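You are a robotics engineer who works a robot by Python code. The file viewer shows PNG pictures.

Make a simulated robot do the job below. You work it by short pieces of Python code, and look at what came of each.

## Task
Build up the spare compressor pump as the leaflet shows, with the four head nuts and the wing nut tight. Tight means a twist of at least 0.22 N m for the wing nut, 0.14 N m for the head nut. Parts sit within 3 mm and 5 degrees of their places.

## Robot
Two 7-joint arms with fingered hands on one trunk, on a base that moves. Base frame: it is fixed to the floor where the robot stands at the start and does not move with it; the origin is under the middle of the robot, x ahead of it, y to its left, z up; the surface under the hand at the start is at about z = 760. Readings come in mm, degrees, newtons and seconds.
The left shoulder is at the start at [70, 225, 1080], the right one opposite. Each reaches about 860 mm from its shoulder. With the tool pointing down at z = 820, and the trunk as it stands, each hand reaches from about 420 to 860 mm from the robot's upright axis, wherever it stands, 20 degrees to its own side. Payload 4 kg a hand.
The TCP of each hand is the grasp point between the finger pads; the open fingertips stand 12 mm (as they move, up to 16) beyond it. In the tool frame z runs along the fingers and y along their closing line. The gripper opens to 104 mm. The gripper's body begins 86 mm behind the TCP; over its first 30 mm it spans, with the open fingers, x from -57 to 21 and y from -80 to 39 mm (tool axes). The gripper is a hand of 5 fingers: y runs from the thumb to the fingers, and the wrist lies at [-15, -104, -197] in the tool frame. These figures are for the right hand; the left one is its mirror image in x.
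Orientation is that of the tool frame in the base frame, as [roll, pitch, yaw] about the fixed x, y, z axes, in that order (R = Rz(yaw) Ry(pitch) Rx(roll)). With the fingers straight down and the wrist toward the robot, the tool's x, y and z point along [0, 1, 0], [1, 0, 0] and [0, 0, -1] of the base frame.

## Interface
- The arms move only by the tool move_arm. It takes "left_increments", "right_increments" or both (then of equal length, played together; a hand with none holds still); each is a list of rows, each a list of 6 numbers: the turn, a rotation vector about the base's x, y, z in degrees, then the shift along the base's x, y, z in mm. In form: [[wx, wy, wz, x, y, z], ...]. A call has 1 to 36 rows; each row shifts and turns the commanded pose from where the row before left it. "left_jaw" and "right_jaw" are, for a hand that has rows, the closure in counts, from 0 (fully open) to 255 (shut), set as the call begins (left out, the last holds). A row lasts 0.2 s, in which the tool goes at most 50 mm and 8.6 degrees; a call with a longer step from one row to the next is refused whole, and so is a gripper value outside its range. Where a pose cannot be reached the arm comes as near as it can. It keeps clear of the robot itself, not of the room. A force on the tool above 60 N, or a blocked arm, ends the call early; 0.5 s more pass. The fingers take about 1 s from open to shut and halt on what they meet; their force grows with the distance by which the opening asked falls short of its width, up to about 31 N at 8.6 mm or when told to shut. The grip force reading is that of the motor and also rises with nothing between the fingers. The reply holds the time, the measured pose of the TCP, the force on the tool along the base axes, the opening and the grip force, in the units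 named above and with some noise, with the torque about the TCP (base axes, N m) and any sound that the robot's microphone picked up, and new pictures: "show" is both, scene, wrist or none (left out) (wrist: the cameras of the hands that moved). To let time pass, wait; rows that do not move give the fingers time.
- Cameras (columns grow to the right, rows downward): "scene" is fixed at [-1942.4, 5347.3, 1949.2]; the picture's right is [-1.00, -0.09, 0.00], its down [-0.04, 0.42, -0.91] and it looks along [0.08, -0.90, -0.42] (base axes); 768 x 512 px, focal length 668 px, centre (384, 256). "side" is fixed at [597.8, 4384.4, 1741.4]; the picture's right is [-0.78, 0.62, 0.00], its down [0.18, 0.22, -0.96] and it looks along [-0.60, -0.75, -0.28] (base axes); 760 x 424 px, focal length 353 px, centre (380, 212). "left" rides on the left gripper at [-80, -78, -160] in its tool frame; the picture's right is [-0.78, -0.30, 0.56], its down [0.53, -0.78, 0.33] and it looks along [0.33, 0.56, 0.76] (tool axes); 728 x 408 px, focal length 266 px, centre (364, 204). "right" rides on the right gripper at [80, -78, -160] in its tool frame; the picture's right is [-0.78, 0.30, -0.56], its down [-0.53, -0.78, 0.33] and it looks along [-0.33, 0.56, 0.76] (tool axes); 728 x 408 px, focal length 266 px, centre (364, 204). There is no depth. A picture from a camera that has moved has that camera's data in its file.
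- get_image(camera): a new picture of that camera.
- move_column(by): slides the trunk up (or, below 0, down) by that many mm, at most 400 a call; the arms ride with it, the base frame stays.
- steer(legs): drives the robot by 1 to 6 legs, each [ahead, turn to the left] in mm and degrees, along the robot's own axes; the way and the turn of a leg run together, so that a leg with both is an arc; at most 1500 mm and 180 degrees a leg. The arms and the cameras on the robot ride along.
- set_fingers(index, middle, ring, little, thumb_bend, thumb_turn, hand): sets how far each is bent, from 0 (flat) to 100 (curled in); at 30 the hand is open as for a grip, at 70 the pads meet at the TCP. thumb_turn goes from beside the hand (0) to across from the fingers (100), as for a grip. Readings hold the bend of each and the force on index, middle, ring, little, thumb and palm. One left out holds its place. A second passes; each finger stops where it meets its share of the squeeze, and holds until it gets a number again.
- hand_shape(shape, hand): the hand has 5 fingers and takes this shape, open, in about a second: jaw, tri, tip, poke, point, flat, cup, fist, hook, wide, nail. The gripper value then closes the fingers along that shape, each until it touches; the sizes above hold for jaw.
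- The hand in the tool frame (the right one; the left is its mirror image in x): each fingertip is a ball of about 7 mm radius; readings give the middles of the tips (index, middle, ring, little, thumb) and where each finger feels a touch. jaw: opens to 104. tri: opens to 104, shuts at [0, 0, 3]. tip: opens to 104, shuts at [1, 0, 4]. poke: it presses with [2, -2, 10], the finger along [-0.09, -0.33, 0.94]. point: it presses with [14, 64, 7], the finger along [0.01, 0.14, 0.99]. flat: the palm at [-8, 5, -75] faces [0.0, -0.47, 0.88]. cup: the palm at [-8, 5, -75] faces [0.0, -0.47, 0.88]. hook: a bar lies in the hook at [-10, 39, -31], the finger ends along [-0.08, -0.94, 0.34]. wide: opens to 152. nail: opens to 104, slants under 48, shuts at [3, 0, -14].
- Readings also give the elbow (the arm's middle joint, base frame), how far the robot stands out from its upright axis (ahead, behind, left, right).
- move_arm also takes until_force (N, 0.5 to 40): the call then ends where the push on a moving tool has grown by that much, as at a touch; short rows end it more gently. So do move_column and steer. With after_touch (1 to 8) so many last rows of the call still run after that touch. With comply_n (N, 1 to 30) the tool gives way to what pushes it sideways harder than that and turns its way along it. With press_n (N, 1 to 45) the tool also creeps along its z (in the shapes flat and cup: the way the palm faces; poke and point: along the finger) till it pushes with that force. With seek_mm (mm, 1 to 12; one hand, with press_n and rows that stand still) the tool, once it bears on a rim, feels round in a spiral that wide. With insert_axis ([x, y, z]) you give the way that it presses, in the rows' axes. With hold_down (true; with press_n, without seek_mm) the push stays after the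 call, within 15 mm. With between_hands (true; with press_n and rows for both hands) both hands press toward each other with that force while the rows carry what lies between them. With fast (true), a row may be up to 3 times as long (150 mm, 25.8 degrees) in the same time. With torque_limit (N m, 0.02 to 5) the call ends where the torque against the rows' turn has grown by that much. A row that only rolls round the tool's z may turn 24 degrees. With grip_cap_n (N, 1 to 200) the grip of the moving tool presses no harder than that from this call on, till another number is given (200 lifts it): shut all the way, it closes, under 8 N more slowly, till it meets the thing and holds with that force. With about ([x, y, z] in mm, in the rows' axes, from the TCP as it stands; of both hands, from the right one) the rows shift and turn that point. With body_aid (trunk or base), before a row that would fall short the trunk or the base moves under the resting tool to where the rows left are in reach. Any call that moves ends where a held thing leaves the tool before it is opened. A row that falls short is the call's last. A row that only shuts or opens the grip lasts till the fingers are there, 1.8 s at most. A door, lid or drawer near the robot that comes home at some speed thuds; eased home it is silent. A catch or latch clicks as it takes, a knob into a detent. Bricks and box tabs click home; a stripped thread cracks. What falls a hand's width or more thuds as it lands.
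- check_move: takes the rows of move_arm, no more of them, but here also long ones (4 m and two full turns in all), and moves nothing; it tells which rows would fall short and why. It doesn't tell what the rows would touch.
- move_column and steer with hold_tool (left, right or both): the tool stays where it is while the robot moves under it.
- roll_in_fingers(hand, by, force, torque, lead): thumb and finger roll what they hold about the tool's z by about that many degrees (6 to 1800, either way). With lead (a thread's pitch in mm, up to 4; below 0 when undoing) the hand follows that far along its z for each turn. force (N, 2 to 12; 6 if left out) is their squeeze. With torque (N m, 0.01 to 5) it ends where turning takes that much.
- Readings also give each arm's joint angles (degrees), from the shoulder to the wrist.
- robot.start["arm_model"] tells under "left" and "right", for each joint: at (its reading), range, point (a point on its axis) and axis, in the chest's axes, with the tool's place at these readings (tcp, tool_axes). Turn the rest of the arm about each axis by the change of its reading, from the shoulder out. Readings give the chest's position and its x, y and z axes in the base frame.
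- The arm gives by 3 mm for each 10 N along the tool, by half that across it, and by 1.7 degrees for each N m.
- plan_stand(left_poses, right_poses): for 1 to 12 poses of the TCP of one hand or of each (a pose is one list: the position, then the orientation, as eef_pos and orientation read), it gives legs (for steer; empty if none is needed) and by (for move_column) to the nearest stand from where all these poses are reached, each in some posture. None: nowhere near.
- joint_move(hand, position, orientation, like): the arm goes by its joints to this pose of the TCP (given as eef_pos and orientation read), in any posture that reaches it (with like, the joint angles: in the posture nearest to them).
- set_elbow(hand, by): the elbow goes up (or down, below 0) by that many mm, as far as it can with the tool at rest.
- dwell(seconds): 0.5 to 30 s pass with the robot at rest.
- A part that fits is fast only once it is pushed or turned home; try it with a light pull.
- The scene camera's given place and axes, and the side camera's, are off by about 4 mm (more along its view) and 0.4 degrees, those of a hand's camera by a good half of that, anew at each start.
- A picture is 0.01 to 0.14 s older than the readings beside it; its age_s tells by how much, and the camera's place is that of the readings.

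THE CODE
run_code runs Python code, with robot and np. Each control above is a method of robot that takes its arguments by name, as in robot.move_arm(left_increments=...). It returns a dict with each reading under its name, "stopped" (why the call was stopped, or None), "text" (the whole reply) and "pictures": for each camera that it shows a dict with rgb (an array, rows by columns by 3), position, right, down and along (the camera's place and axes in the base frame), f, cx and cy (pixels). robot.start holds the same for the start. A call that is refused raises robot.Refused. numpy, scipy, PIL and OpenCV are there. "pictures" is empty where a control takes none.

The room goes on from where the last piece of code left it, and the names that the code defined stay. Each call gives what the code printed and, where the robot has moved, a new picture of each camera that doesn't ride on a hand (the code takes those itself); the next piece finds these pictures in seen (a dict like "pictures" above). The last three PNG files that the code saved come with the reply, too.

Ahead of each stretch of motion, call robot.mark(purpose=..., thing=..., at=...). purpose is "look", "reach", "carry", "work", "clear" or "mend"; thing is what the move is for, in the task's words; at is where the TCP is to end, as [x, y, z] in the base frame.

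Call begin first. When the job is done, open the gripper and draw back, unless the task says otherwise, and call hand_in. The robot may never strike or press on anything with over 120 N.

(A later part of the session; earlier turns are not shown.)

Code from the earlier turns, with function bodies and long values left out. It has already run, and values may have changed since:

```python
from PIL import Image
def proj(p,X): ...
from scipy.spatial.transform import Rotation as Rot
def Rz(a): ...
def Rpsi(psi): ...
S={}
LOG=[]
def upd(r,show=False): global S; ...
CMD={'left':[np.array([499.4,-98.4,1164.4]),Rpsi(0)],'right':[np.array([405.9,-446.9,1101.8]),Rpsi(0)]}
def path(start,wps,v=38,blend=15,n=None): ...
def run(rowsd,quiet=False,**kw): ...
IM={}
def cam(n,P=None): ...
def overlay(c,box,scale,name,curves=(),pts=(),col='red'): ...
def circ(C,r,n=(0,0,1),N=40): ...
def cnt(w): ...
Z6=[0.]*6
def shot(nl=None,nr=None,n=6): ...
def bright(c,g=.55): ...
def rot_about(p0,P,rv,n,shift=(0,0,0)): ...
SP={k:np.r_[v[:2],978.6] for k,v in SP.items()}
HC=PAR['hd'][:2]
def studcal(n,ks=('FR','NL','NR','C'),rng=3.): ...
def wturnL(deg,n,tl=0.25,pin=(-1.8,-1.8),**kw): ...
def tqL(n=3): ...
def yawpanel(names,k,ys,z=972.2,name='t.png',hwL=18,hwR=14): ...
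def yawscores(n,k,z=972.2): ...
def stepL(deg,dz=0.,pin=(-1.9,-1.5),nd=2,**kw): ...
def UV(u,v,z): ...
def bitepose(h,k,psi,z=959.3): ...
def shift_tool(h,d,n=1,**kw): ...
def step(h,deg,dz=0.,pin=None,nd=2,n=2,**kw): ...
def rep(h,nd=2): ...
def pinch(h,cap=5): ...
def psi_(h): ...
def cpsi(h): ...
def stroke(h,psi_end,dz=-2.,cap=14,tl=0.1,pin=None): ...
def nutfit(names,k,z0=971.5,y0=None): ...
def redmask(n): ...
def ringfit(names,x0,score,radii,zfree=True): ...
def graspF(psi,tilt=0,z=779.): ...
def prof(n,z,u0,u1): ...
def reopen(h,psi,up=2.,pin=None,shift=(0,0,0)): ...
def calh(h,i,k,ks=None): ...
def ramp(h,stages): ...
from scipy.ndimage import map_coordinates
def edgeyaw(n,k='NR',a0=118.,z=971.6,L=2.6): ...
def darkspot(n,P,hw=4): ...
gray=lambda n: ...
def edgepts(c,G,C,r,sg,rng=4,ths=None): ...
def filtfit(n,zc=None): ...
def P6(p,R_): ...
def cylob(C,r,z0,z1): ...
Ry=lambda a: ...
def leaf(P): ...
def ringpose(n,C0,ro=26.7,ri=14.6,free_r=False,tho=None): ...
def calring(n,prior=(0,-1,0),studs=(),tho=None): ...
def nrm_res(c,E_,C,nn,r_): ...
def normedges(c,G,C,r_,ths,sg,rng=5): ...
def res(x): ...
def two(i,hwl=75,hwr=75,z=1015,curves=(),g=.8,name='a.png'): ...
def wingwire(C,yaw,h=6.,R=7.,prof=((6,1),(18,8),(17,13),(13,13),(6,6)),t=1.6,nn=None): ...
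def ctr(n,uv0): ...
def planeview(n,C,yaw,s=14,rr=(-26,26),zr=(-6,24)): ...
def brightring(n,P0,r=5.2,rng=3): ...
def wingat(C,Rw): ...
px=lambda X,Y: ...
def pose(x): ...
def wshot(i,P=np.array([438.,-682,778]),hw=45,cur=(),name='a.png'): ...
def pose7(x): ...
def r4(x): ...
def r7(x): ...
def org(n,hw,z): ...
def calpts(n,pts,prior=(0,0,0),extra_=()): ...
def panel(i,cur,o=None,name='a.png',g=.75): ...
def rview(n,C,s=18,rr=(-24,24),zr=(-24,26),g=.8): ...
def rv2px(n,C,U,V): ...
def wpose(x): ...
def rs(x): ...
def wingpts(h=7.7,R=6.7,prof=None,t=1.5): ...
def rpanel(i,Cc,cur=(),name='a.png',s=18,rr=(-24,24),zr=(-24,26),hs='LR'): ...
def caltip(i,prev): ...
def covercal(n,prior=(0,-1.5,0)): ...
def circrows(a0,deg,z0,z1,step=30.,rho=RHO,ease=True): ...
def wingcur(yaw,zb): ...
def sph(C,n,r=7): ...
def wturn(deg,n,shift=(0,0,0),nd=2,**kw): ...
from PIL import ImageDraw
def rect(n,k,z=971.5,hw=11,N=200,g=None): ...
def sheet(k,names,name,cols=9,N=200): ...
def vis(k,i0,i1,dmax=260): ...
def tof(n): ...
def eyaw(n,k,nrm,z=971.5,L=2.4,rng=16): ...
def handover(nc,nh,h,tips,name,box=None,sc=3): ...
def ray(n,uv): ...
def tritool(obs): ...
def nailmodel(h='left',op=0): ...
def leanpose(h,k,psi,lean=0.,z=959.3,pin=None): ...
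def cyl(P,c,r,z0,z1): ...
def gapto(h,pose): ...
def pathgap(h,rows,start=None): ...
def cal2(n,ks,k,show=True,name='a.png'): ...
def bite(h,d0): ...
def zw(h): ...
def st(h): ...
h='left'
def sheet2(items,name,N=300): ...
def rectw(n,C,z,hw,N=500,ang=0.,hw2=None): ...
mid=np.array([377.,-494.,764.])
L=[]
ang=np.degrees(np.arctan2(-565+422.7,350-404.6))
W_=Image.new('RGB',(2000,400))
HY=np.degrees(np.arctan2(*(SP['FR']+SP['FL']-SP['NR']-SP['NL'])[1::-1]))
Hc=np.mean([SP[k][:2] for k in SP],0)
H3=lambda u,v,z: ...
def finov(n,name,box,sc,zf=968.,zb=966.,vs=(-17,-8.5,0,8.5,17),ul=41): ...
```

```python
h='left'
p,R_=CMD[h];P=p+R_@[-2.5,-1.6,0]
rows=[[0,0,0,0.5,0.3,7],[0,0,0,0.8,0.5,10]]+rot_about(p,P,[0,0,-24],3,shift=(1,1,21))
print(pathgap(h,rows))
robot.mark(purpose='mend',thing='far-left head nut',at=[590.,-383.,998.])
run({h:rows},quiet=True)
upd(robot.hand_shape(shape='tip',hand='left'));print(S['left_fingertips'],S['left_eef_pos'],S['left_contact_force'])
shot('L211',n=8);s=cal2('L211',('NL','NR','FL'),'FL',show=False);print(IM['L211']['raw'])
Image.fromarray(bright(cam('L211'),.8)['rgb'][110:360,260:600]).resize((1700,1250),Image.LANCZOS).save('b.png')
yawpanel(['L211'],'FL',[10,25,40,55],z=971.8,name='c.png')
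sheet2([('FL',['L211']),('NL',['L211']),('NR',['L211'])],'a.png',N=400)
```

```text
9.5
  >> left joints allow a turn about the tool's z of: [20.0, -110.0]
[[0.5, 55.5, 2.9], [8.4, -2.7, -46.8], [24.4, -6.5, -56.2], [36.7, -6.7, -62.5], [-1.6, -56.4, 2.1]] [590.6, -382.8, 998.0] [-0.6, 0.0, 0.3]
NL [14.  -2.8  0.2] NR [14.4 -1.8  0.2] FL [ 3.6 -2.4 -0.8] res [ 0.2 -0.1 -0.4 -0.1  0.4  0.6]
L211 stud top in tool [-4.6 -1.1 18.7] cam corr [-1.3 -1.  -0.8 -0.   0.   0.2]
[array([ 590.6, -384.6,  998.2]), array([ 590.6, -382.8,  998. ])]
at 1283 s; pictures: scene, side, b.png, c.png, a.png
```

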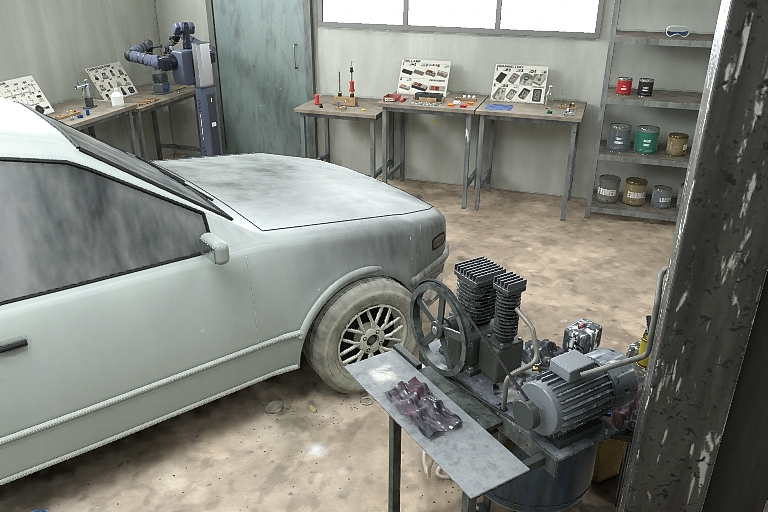

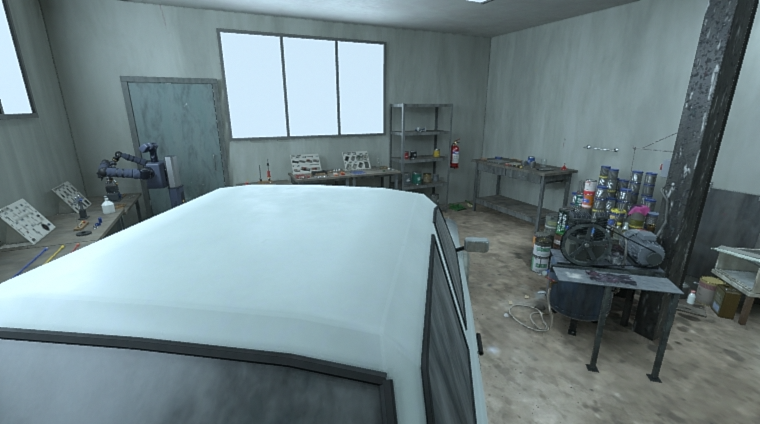

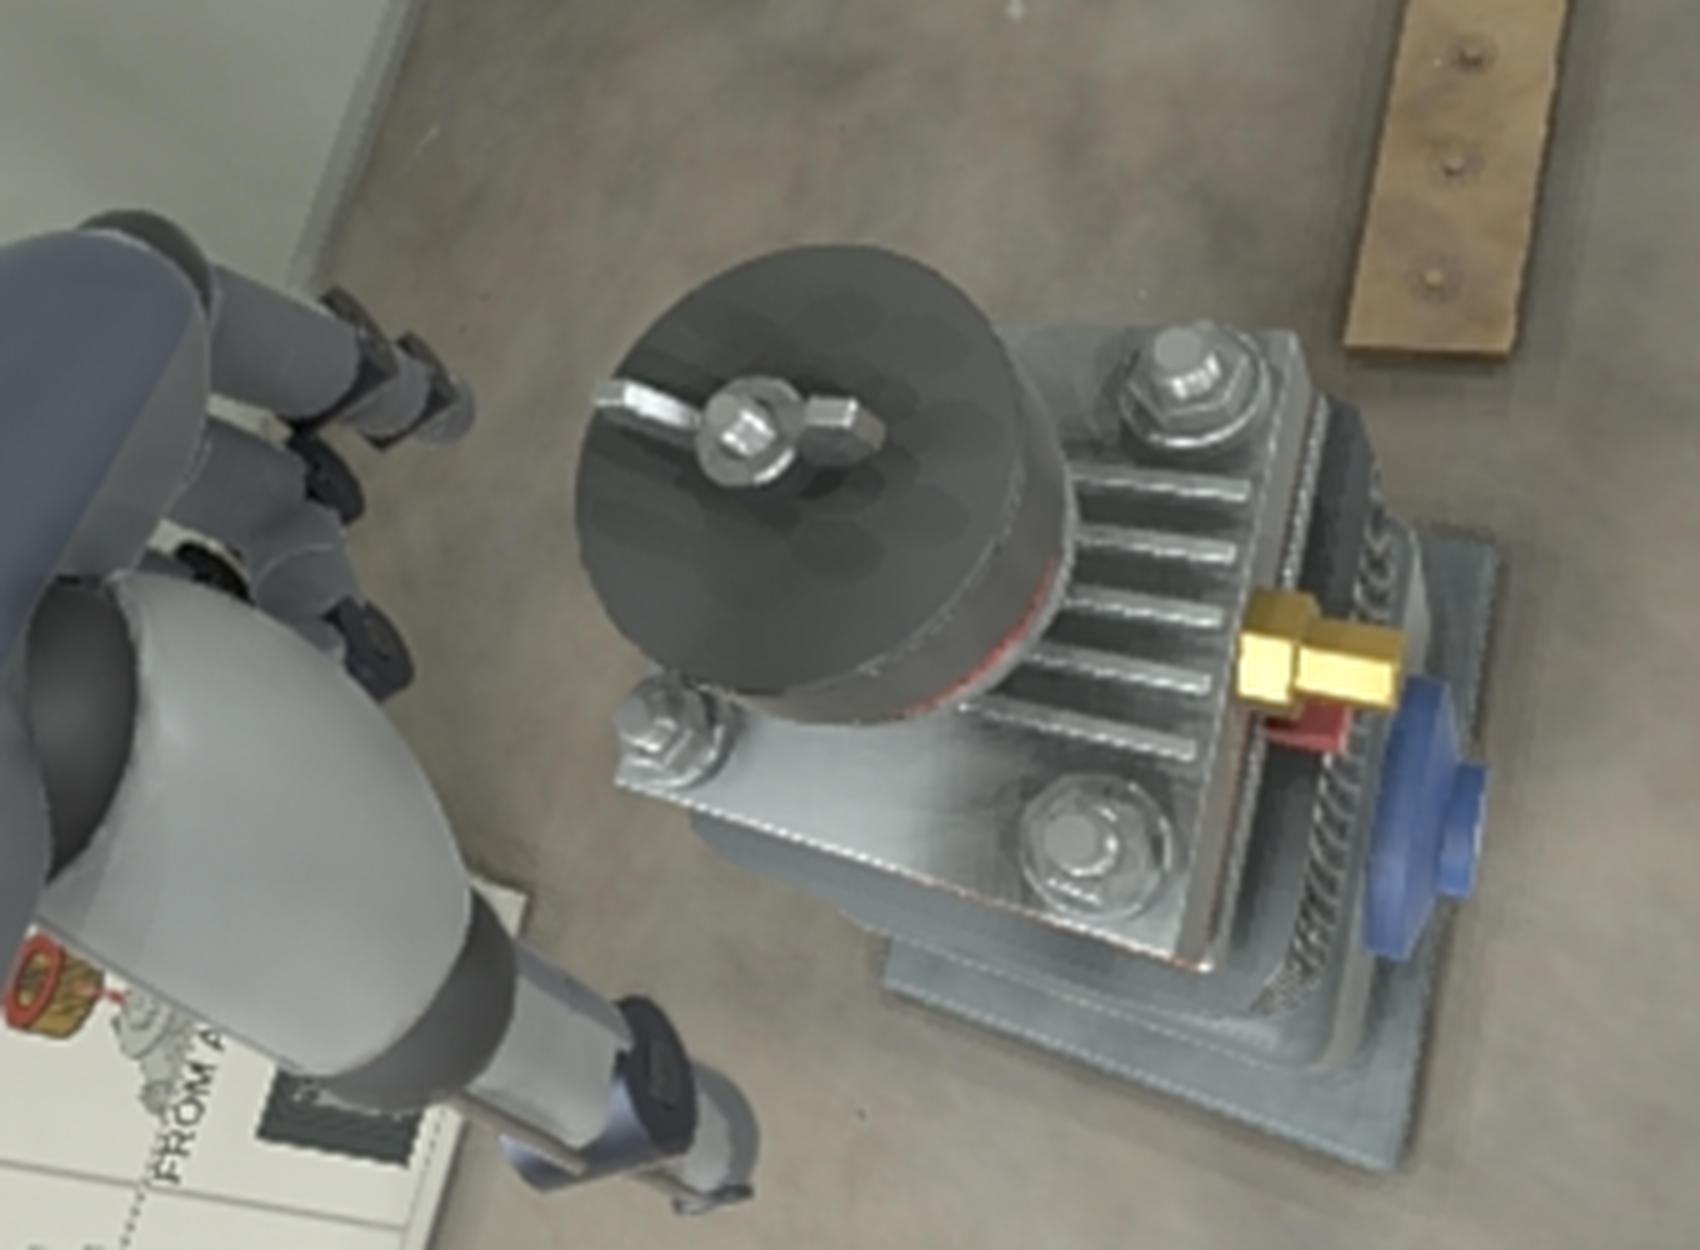

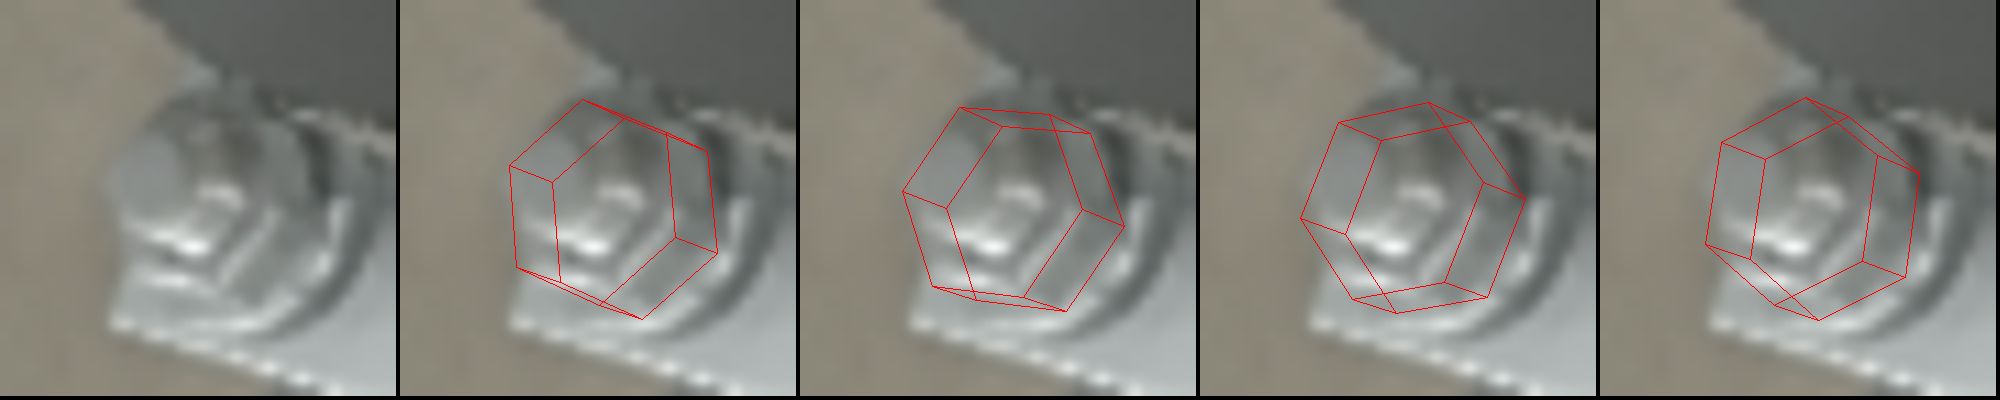

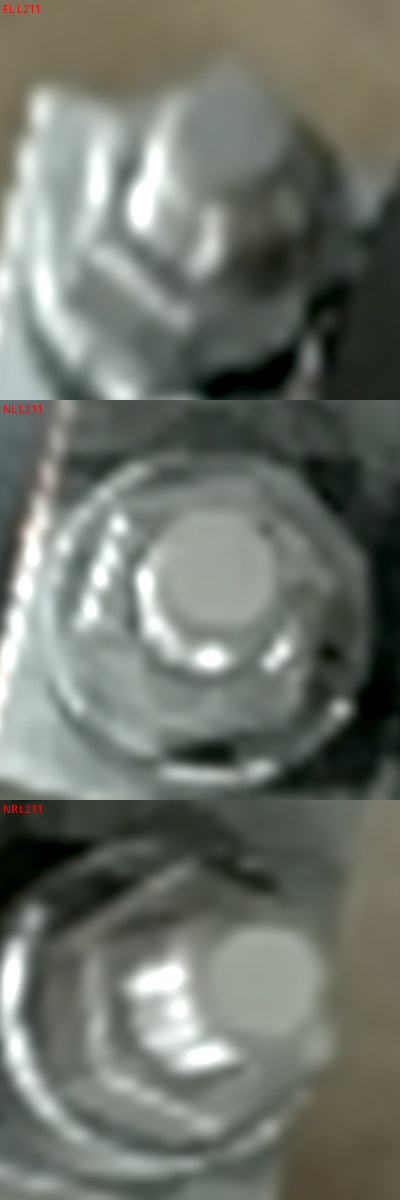

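```python
h='left'
def aim(h,s,tgt,Rn):
    # pose that brings the stud (now at s in the tool) to tgt in the tool, with orientation Rn
    p,R_=CMD[h];return [p+R_@np.array(s)-Rn@np.array(tgt),Rn]
b=aim(h,[-4.9,-0.9,19.0],[-0.7,-0.7,-2.2],Rpsi(-38));print(b[0],CMD[h][0])
rows=path(CMD[h],[[b[0]+[0,0,9],b[1]]],n=5)
robot.mark(purpose='reach',thing='far-left head nut',at=[586.,-384.,976.5])
run({h:rows},left_jaw=cnt(18),quiet=True)
print(S['left_fingertips'],S['left_grip_width'])
r=run({h:[[0,0,0,0,0,-4],[0,0,0,0,0,-3],[0,0,0,0,0,-2]]},until_force=3);print(S['left_fingertips'],S.get('left_touch'))
shot('L212',n=8);s=cal2('L212',('NL','NR'),'FL',show=False);print(IM['L212']['raw'])
Image.fromarray(bright(cam('L212'),.8)['rgb'][110:360,260:600]).resize((1700,1250),Image.LANCZOS).save('b.png')
```

```text
[ 584.6 -382.9  976.1] [ 588.4 -381.5  997.3]
  >> left joints allow a turn about the tool's z of: [40.0, -80.0]
[[-0.6, 15.3, 3.5], [9.0, -3.9, -47.0], [24.4, -6.5, -56.2], [36.7, -6.7, -62.5], [-0.4, -16.2, 1.8]] 24.6
left t 1286.3 pos [585.8, -385.2, 975.2] cmd [ 584.6 -382.9  976.1] rpy [179.9, 0.2, 51.9] F [0.3, -0.4, -0.2] T [0.02, 0.03, 0.02] 
  w 16.9 gf 0.1 [0.0, 0.1, 0.1, 0.1, 0.1, 0.0] q [98.8, 12.0, -88.5, 86.3, -116.1, 79.2, -111.2] el [572.5, -6.0, 1150.0] chest z 1097.8
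  >> left joints allow a turn about the tool's z of: [40.0, -80.0]
[[-1.3, 16.1, 3.8], [9.0, -3.9, -47.0], [25.4, -6.9, -54.6], [36.7, -6.7, -62.5], [-0.7, -17.1, 3.4]] None
NL [15.1  1.6  0.4] NR [16.7  1.2  0.6] res [-0.2  0.1  0.1 -0.1]
L212 stud top in tool [ 0.1 -1.9 -2.2] cam corr [ 0.6 -0.9  0.6  0.   0.  -0. ]
[array([ 585.4, -387.5,  976.5]), array([ 585.8, -385.2,  975.2])]
at 1289 s; pictures: scene, side, b.png
```

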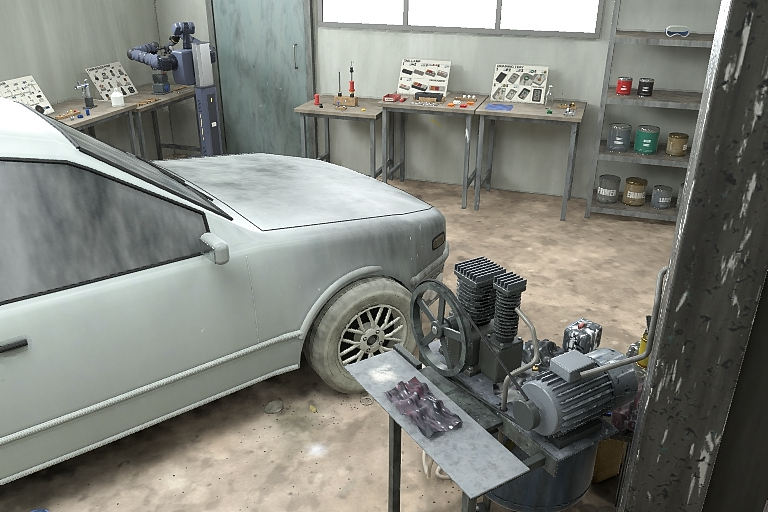

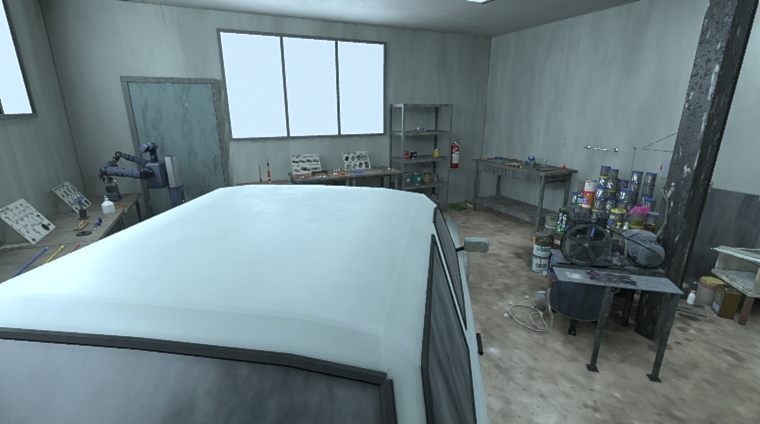

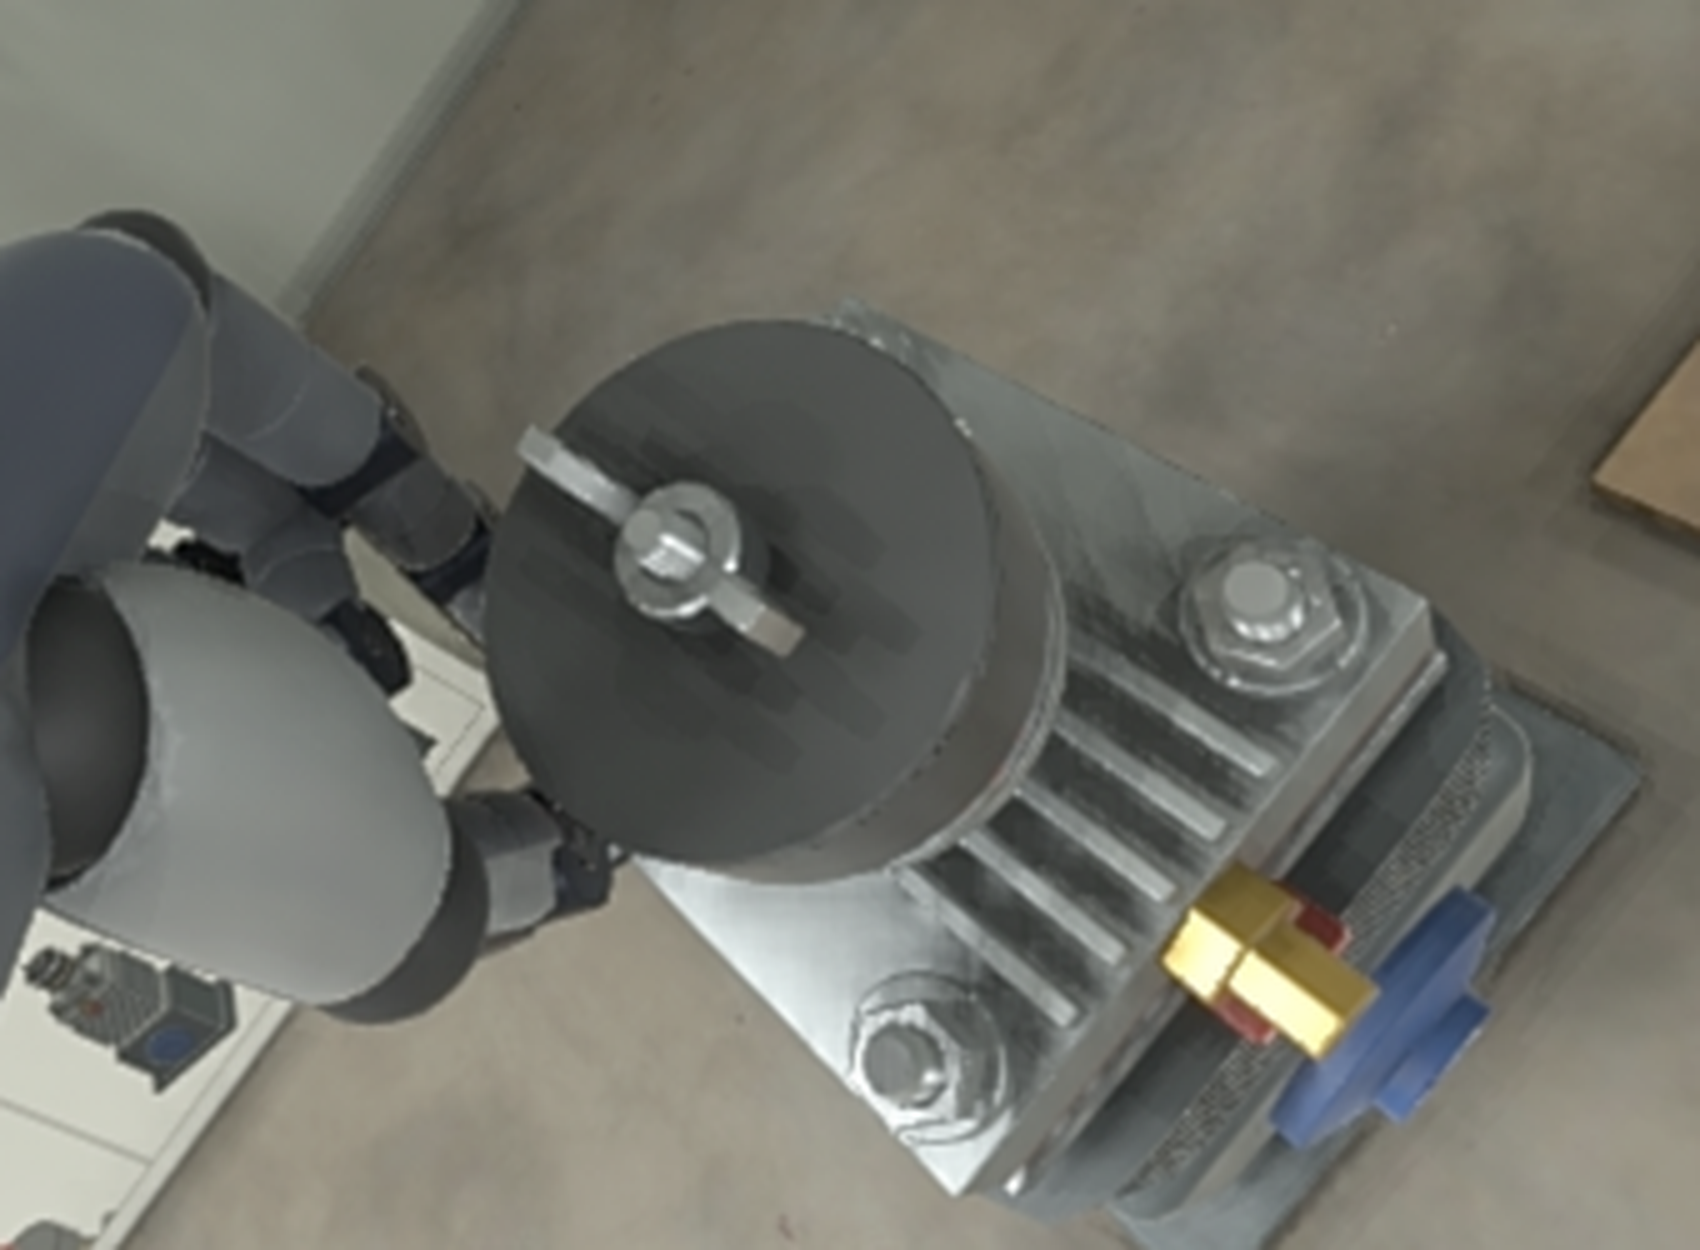

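```python
h='left'
robot.mark(purpose='work',thing='far-left head nut',at=[585.6,-384.3,976.3])
d=CMD[h][1]@[1.0,-1.1,0]
run({h:[[0,0,0,*map(float,d)],Z6,Z6,Z6]},left_jaw=255,grip_cap_n=12,quiet=True)
t_,g_=rep(h,1);st(h);print([(l['left_finger forces'][0::4],l['left_grip_force']) for l in LOG[-2:]],S['left_torque'])
if min(S['left_finger forces'][0],S['left_finger forces'][4])<2 and S['left_grip_force']>8:
    run({h:[Z6]*2},left_jaw=cnt(18),grip_cap_n=200,quiet=True);print('opened')
```

```text
>> left_mean force: [1.53, -0.08, 5.11] | left_touch: [[-2.0, 3.5, 3.1], -, -, -, [-2.8, -4.8, 3.1]] | right_mean force: [0.1, 0.14, 0.28] | left joints allow a turn about the tool's z of: [40.0, -80.0]
psi -38 z 978.9 Tz [-0.02, 0.05] 0.015 Ftool [ 6.4  0.6 -7.7] w 4.7 ff 10.1 2.1 I [-3.8  3.   3.8] T [-3.  -1.7  3.2] gap 4.8 tips x -2.8 2.3 
   zw (974.5, 975.7) [-2.8, 7.0, 3.9] [2.3, -0.5, -0.9] [ 584.4 -381.4  976.1]
[([10.7, 8.1], 12.3), ([10.1, 2.1], 12.0)] [-0.01, -0.05, 0.05]
at 1292 s; pictures: scene, side
```

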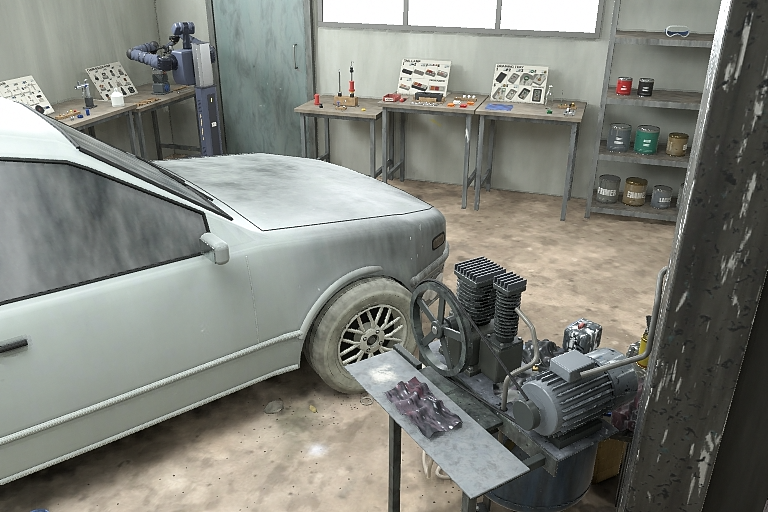

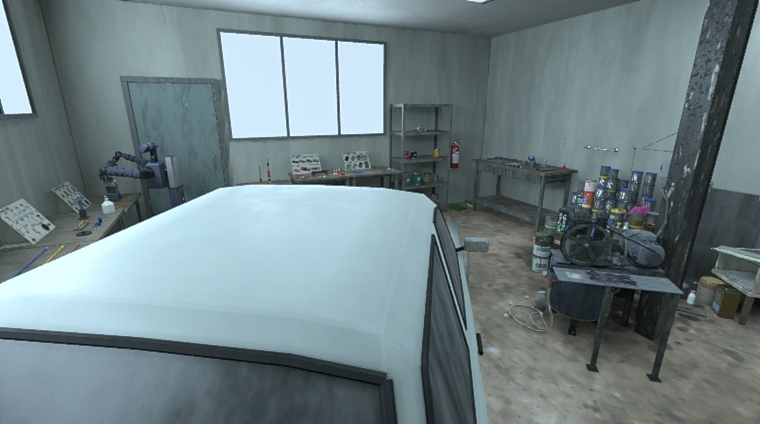

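```python
h='left'
robot.mark(purpose='clear',thing='far-left head nut',at=[592.,-380.,1000.])
p,R_=CMD[h];P=p+R_@[-1,-0.7,0]
rows=[[0,0,0,0.5,0.3,4],[0,0,0,1,0.6,6]]+rot_about(p,P,[0,0,-22],3,shift=(4,3,13))
run({h:rows},left_jaw=cnt(26),grip_cap_n=200,quiet=True);rep(h,0);print(S['time'],S['left_eef_pos'],S['left_fingertips'][0],S['left_fingertips'][4])
shot('L213','R213',n=8);s=cal2('L213',('NL','NR','FL'),'FL',show=False)
IM['R213']['d']=np.array([0,-1.,0,0,0,0]);studcal('R213',ks=('FR','NR'),rng=4)
sheet2([('FL',['L211','L213']),('NL',['L211','L213']),('NR',['L211','L213']),('FR',['R210','R213'])],'a.png',N=400)
```

```text
>> left joints allow a turn about the tool's z of: [20.0, -110.0]
psi -60 z 999.9 Tz [0.01] 0.010 Ftool [-0.4  0.   0.6] w 25.2 ff 0.0 0.0 I [0. 0. 0.] T [0. 0. 0.] gap 0.0 tips x 0.1 0.7 
1293.8 [592.6, -380.4, 999.9] [0.1, 19.8, 4.3] [0.7, -20.8, 3.8]
NL [11.7 -2.6  0.2] NR [13.8 -1.8 -0.4] FL [ 5.9 -0.6 -0.8] res [ 0.7 -0.8  0.   0.2 -0.6  0.4]
L213 stud top in tool [-7.9  0.2 20.9] cam corr [-1.1 -0.7 -0.1  0.  -0.   0.1]
FR [10.4 -0.6  0.8] NR [16.8 -1.4  0. ] 
 R213 [ 0.5 -1.4  0.2  0.  -0.1  0.1] res [-0.2 -0.5  0.1  0.2]
at 1300 s; pictures: scene, side, a.png
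```

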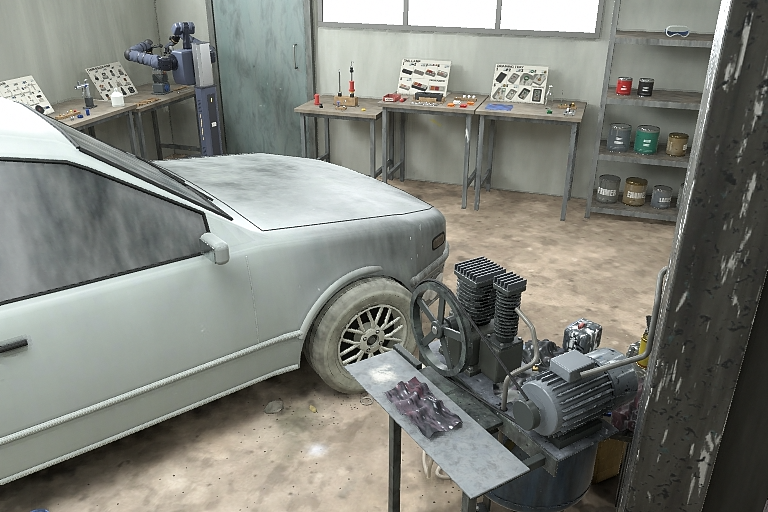

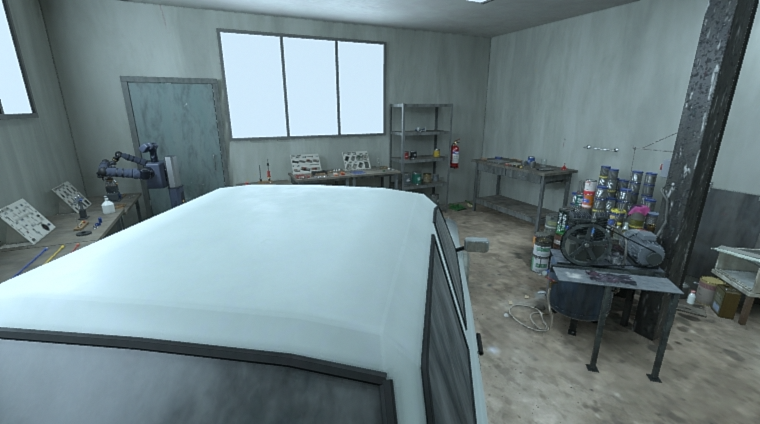

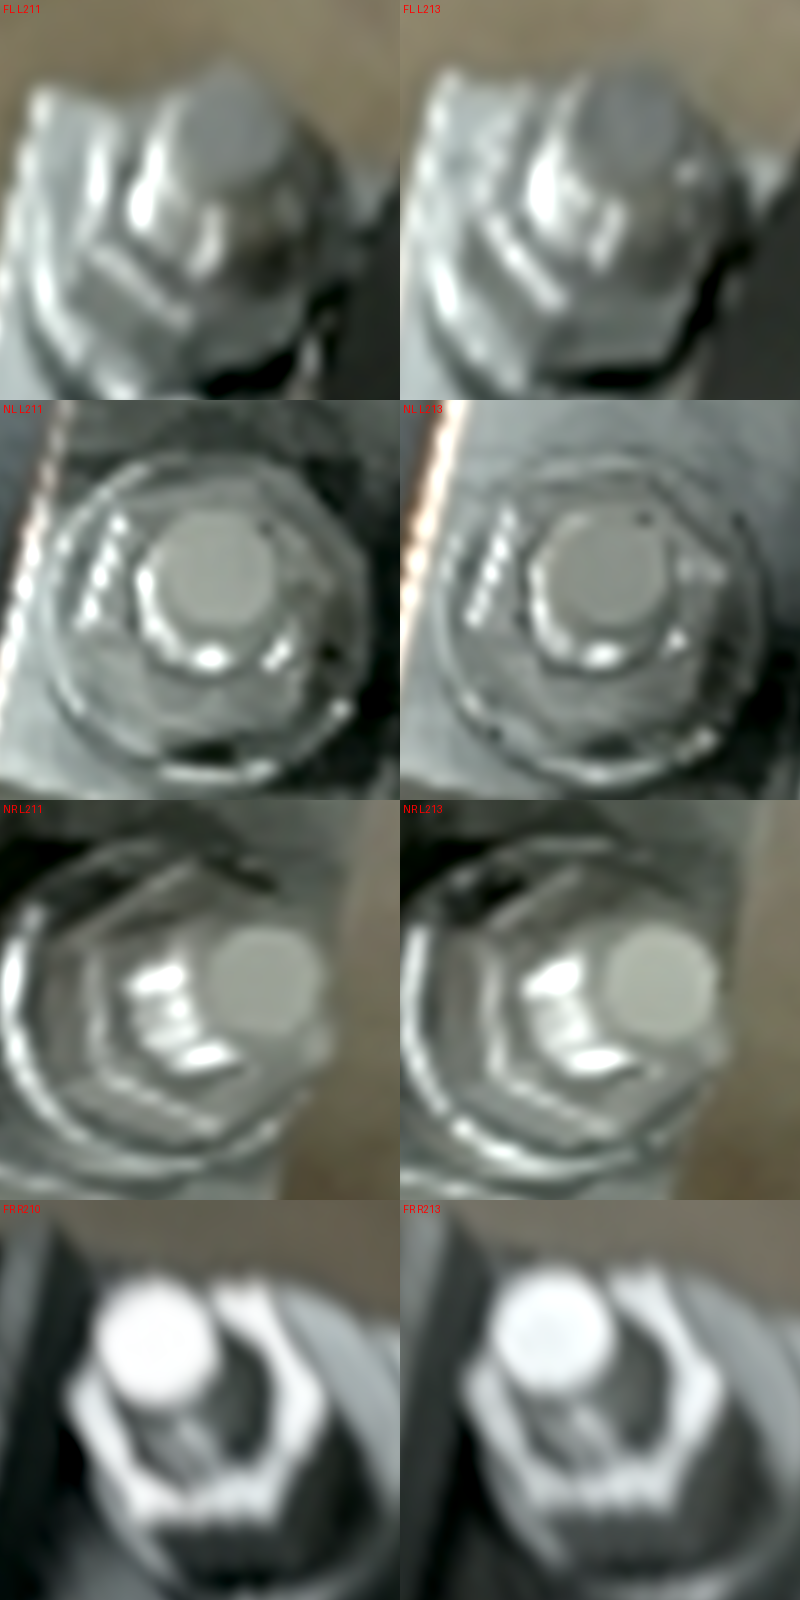

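```python
def near(P,m=6):
    L=[];P=np.array(P,float)
    for n in IM:
        c=cam(n);u,v=proj(c,P);d=(P-c['position'])@c['along']
        if d>0 and 8<u<720 and 8<v<400:
            w=c['position']-P;L.append((round(float(d)),n,round(float(np.degrees(np.arctan2(w[2],np.linalg.norm(w[:2]))))),round(float(np.degrees(np.arctan2(w[1],w[0]))))))
    return sorted(L)
for P in ([404.6,-422.7,766],[377,-494,764],[350,-565,764]):
    L=near(P);print(L[:8]);print('  low',sorted([l for l in L if l[0]<420],key=lambda l:l[2])[:8])
Ls=75.
def spanpose(k,psi,z=960.,back=0.):
    R_=Rpsi(psi);J=np.array([np.cos(np.radians(psi-75)),np.sin(np.radians(psi-75)),0])
    return [np.r_[SP[k][:2]+[.4,1.3],z]-J*back+R_@[Ls,0,0],R_]
def reach(h,wps):
    rows=[];pose=CMD[h]
    for w in wps:
        rows.append([float(x) for x in np.r_[Rot.from_matrix(w[1]@pose[1].T).as_rotvec(degrees=True),np.array(w[0])-pose[0]]]);pose=[np.array(w[0],float),w[1]]
    return robot.check_move(**{h+'_increments':rows})['text'].split('\n')[0][:330]
up=[np.array([560,-300,1020.]),Rpsi(-30)]
print('pick',reach('left',[up,[np.array([420,-380,950.]),Rpsi(-25)],[np.array([376,-497,830.]),Rpsi(-21)],[np.array([376,-497,754.]),Rpsi(-21)]]))
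for k,ps in [('FL',(-6,-30,-55)),('FR',(-71,-85,-100)),('NL',(57,40,20)),('NL',(-3,-20,-40)),('NR',(80,65,50))]:
    print(k,ps,[np.round(spanpose(k,p)[0][:2]).tolist() for p in ps],reach('left',[up,spanpose(k,ps[0],back=25)]+[spanpose(k,p) for p in ps]))
```

```text
[(134, 'R86', 58, -112), (135, 'R65', 64, -119), (142, 'R64', 65, -118), (144, 'R87', 60, -113), (145, 'R85', 60, -112), (173, 'R63', 70, -121), (219, 'R77', 79, 6), (221, 'L126', 78, 4)]
  low [(228, 'R28', 37, 31), (272, 'R22', 43, 27), (272, 'R23', 43, 27), (272, 'R24', 43, 27), (272, 'R25', 43, 27), (341, 'L105', 45, 51), (342, 'L100', 45, 50), (342, 'L101', 45, 51)]
[(125, 'R65', 86, 145), (127, 'R86', 82, -115), (132, 'R64', 87, 146), (137, 'R85', 82, -113), (137, 'R87', 82, -117), (162, 'R63', 86, 145), (209, 'R151', 75, 15), (219, 'L140', 77, 30)]
  low [(373, 'L105', 39, 54), (373, 'L94', 39, 55), (374, 'L100', 39, 54), (374, 'L101', 39, 54), (376, 'L93', 39, 55), (370, 'L88', 40, 55), (371, 'L104', 40, 55), (372, 'L92', 40, 55)]
[(96, 'R185', 76, -45), (96, 'R186', 76, -45), (97, 'R184', 75, -44), (100, 'R189', 74, -76), (100, 'R190', 74, -76), (105, 'R187', 78, -56), (105, 'R188', 74, -76), (110, 'R191', 75, -76)]
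  low [(400, 'L88', 35, 57), (402, 'L104', 35, 57), (402, 'L92', 35, 57), (403, 'L102', 35, 57), (403, 'L74', 35, 57), (403, 'L77', 35, 57), (403, 'L81', 35, 57), (403, 'L83', 35, 57)]
pick left hand would fall short: row 3, 4 (row 3: the arm would meet the robot's body; short by 39.0 mm and 1.0 degrees; no clear posture reaches the last pose from here; it does with the tool turned by [-14.0, 5.0, 0.0] degrees about the base axes; with body_aid the robot looks for a place from which the rows are in reach)
FL (-6, -30, -55) [[593.0, -310.0], [623.0, -320.0], [647.0, -342.0]] every row is in reach
FR (-71, -85, -100) [[641.0, -424.0], [644.0, -442.0], [643.0, -462.0]] left hand would fall short: row 4, 5 (row 4: joint 7 at its end (1 is at the shoulder); short by 13.0 mm and 10.0 degrees; another posture of the arm reaches the last pose; with body_aid the robot looks for a place from which the rows are in reach)
NL (57, 40, 20) [[458.0, -328.0], [473.0, -312.0], [495.0, -299.0]] every row is in reach
NL (-3, -20, -40) [[525.0, -294.0], [547.0, -299.0], [569.0, -312.0]] every row is in reach
NR (80, 65, 50) [[432.0, -420.0], [437.0, -402.0], [448.0, -385.0]] left hand would fall short: row 2, 3, 4, 5 (row 2: the arm would meet the robot's body; short by 72.0 mm and 39.0 degrees; no clear posture reaches the last pose from here; it does with the tool turned by [-12.0, 10.0, 0.0] degrees about the base axes; with body_aid the robot looks for a place from which the rows are in reach)
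at 1303 s; pictures: scene, side
```

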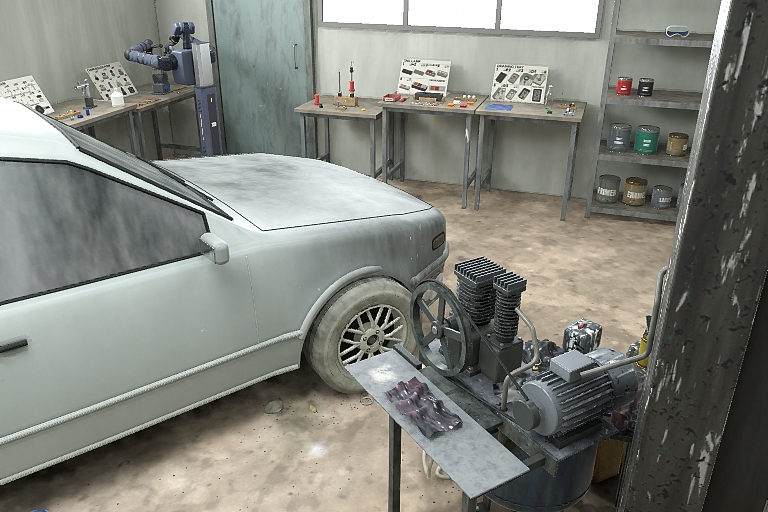

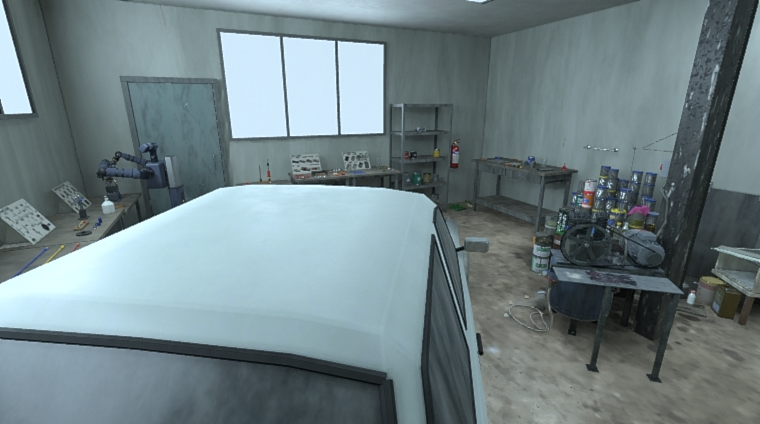

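```python
upR=[np.array([450,-560,1020.]),Rpsi(-10)]
print('pick',reach('right',[[np.array([376,-497,900.]),Rpsi(-21)],[np.array([376,-497,754.]),Rpsi(-21)]]))
top=[np.array([520,-450,1080.]),Rpsi(-10)]
for k,ps in [('FL',(-6,-30,-55)),('FL',(-66,-85,-105)),('FR',(-71,-85,-100)),('NL',(57,40,20)),('NL',(-3,-20,-40)),('NR',(80,65,50))]:
    a=spanpose(k,ps[0],back=25)
    print(k,ps,[np.round(spanpose(k,p)[0][:2]).tolist() for p in ps],reach('right',[top,[a[0]+[0,0,100],a[1]],a]+[spanpose(k,p) for p in ps]))
def crop(n,P,hw,sc):
    c=cam(n);u,v=proj(c,np.array(P,float)).astype(int);return Image.fromarray(bright(c,.8)['rgb']).crop((u-hw,v-hw,u+hw,v+hw)).resize((2*hw*sc,2*hw*sc),Image.BICUBIC)
W_=Image.new('RGB',(1800,1200))
for j,(n,P,hw,sc) in enumerate([('R28',[404.6,-422.7,766],30,10),('R22',[404.6,-422.7,766],30,10),('R65',[404.6,-422.7,766],50,6),('R185',[350,-565,764],75,4),('R190',[350,-565,764],75,4),('R86',[385,-470,764],100,3)]):
    W_.paste(crop(n,P,hw,sc),(600*(j%3),600*(j//3)))
W_.save('a.png')
```

```text
pick every row is in reach
FL (-6, -30, -55) [[593.0, -310.0], [623.0, -320.0], [647.0, -342.0]] right hand would fall short: row 2, 3, 4, 5, 6 (row 2: the arm would meet the other arm; short by 78.0 mm and 2.0 degrees; the last pose is in reach with the trunk moved by 100.0 mm; with body_aid the robot looks for a place from which the rows are in reach)
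FL (-66, -85, -105) [[654.0, -354.0], [660.0, -378.0], [658.0, -404.0]] right hand would fall short: row 2, 3, 4, 5, 6 (row 2: the arm would meet the other arm; short by 84.0 mm and 25.0 degrees; no clear posture reaches the last pose from here; it does with the base 100.0 mm ahead and 0.0 to the left and the trunk moved by 150.0; with body_aid the robot looks for a place from which the rows are in 
FR (-71, -85, -100) [[641.0, -424.0], [644.0, -442.0], [643.0, -462.0]] right hand would fall short: row 2, 3, 4, 5, 6 (row 2: the arm would meet the other arm; short by 6.0 mm and 2.0 degrees; the last pose is in reach with the trunk moved by -50.0 mm; with body_aid the robot looks for a place from which the rows are in reach)
NL (57, 40, 20) [[458.0, -328.0], [473.0, -312.0], [495.0, -299.0]] every row is in reach
NL (-3, -20, -40) [[525.0, -294.0], [547.0, -299.0], [569.0, -312.0]] right hand would fall short: row 2, 3 (row 2: the arm would meet the other arm; short by 78.0 mm and 3.0 degrees; another posture of the arm reaches the last pose; with body_aid the robot looks for a place from which the rows are in reach)
NR (80, 65, 50) [[432.0, -420.0], [437.0, -402.0], [448.0, -385.0]] every row is in reach
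at 1307 s; pictures: scene, side, a.png
```

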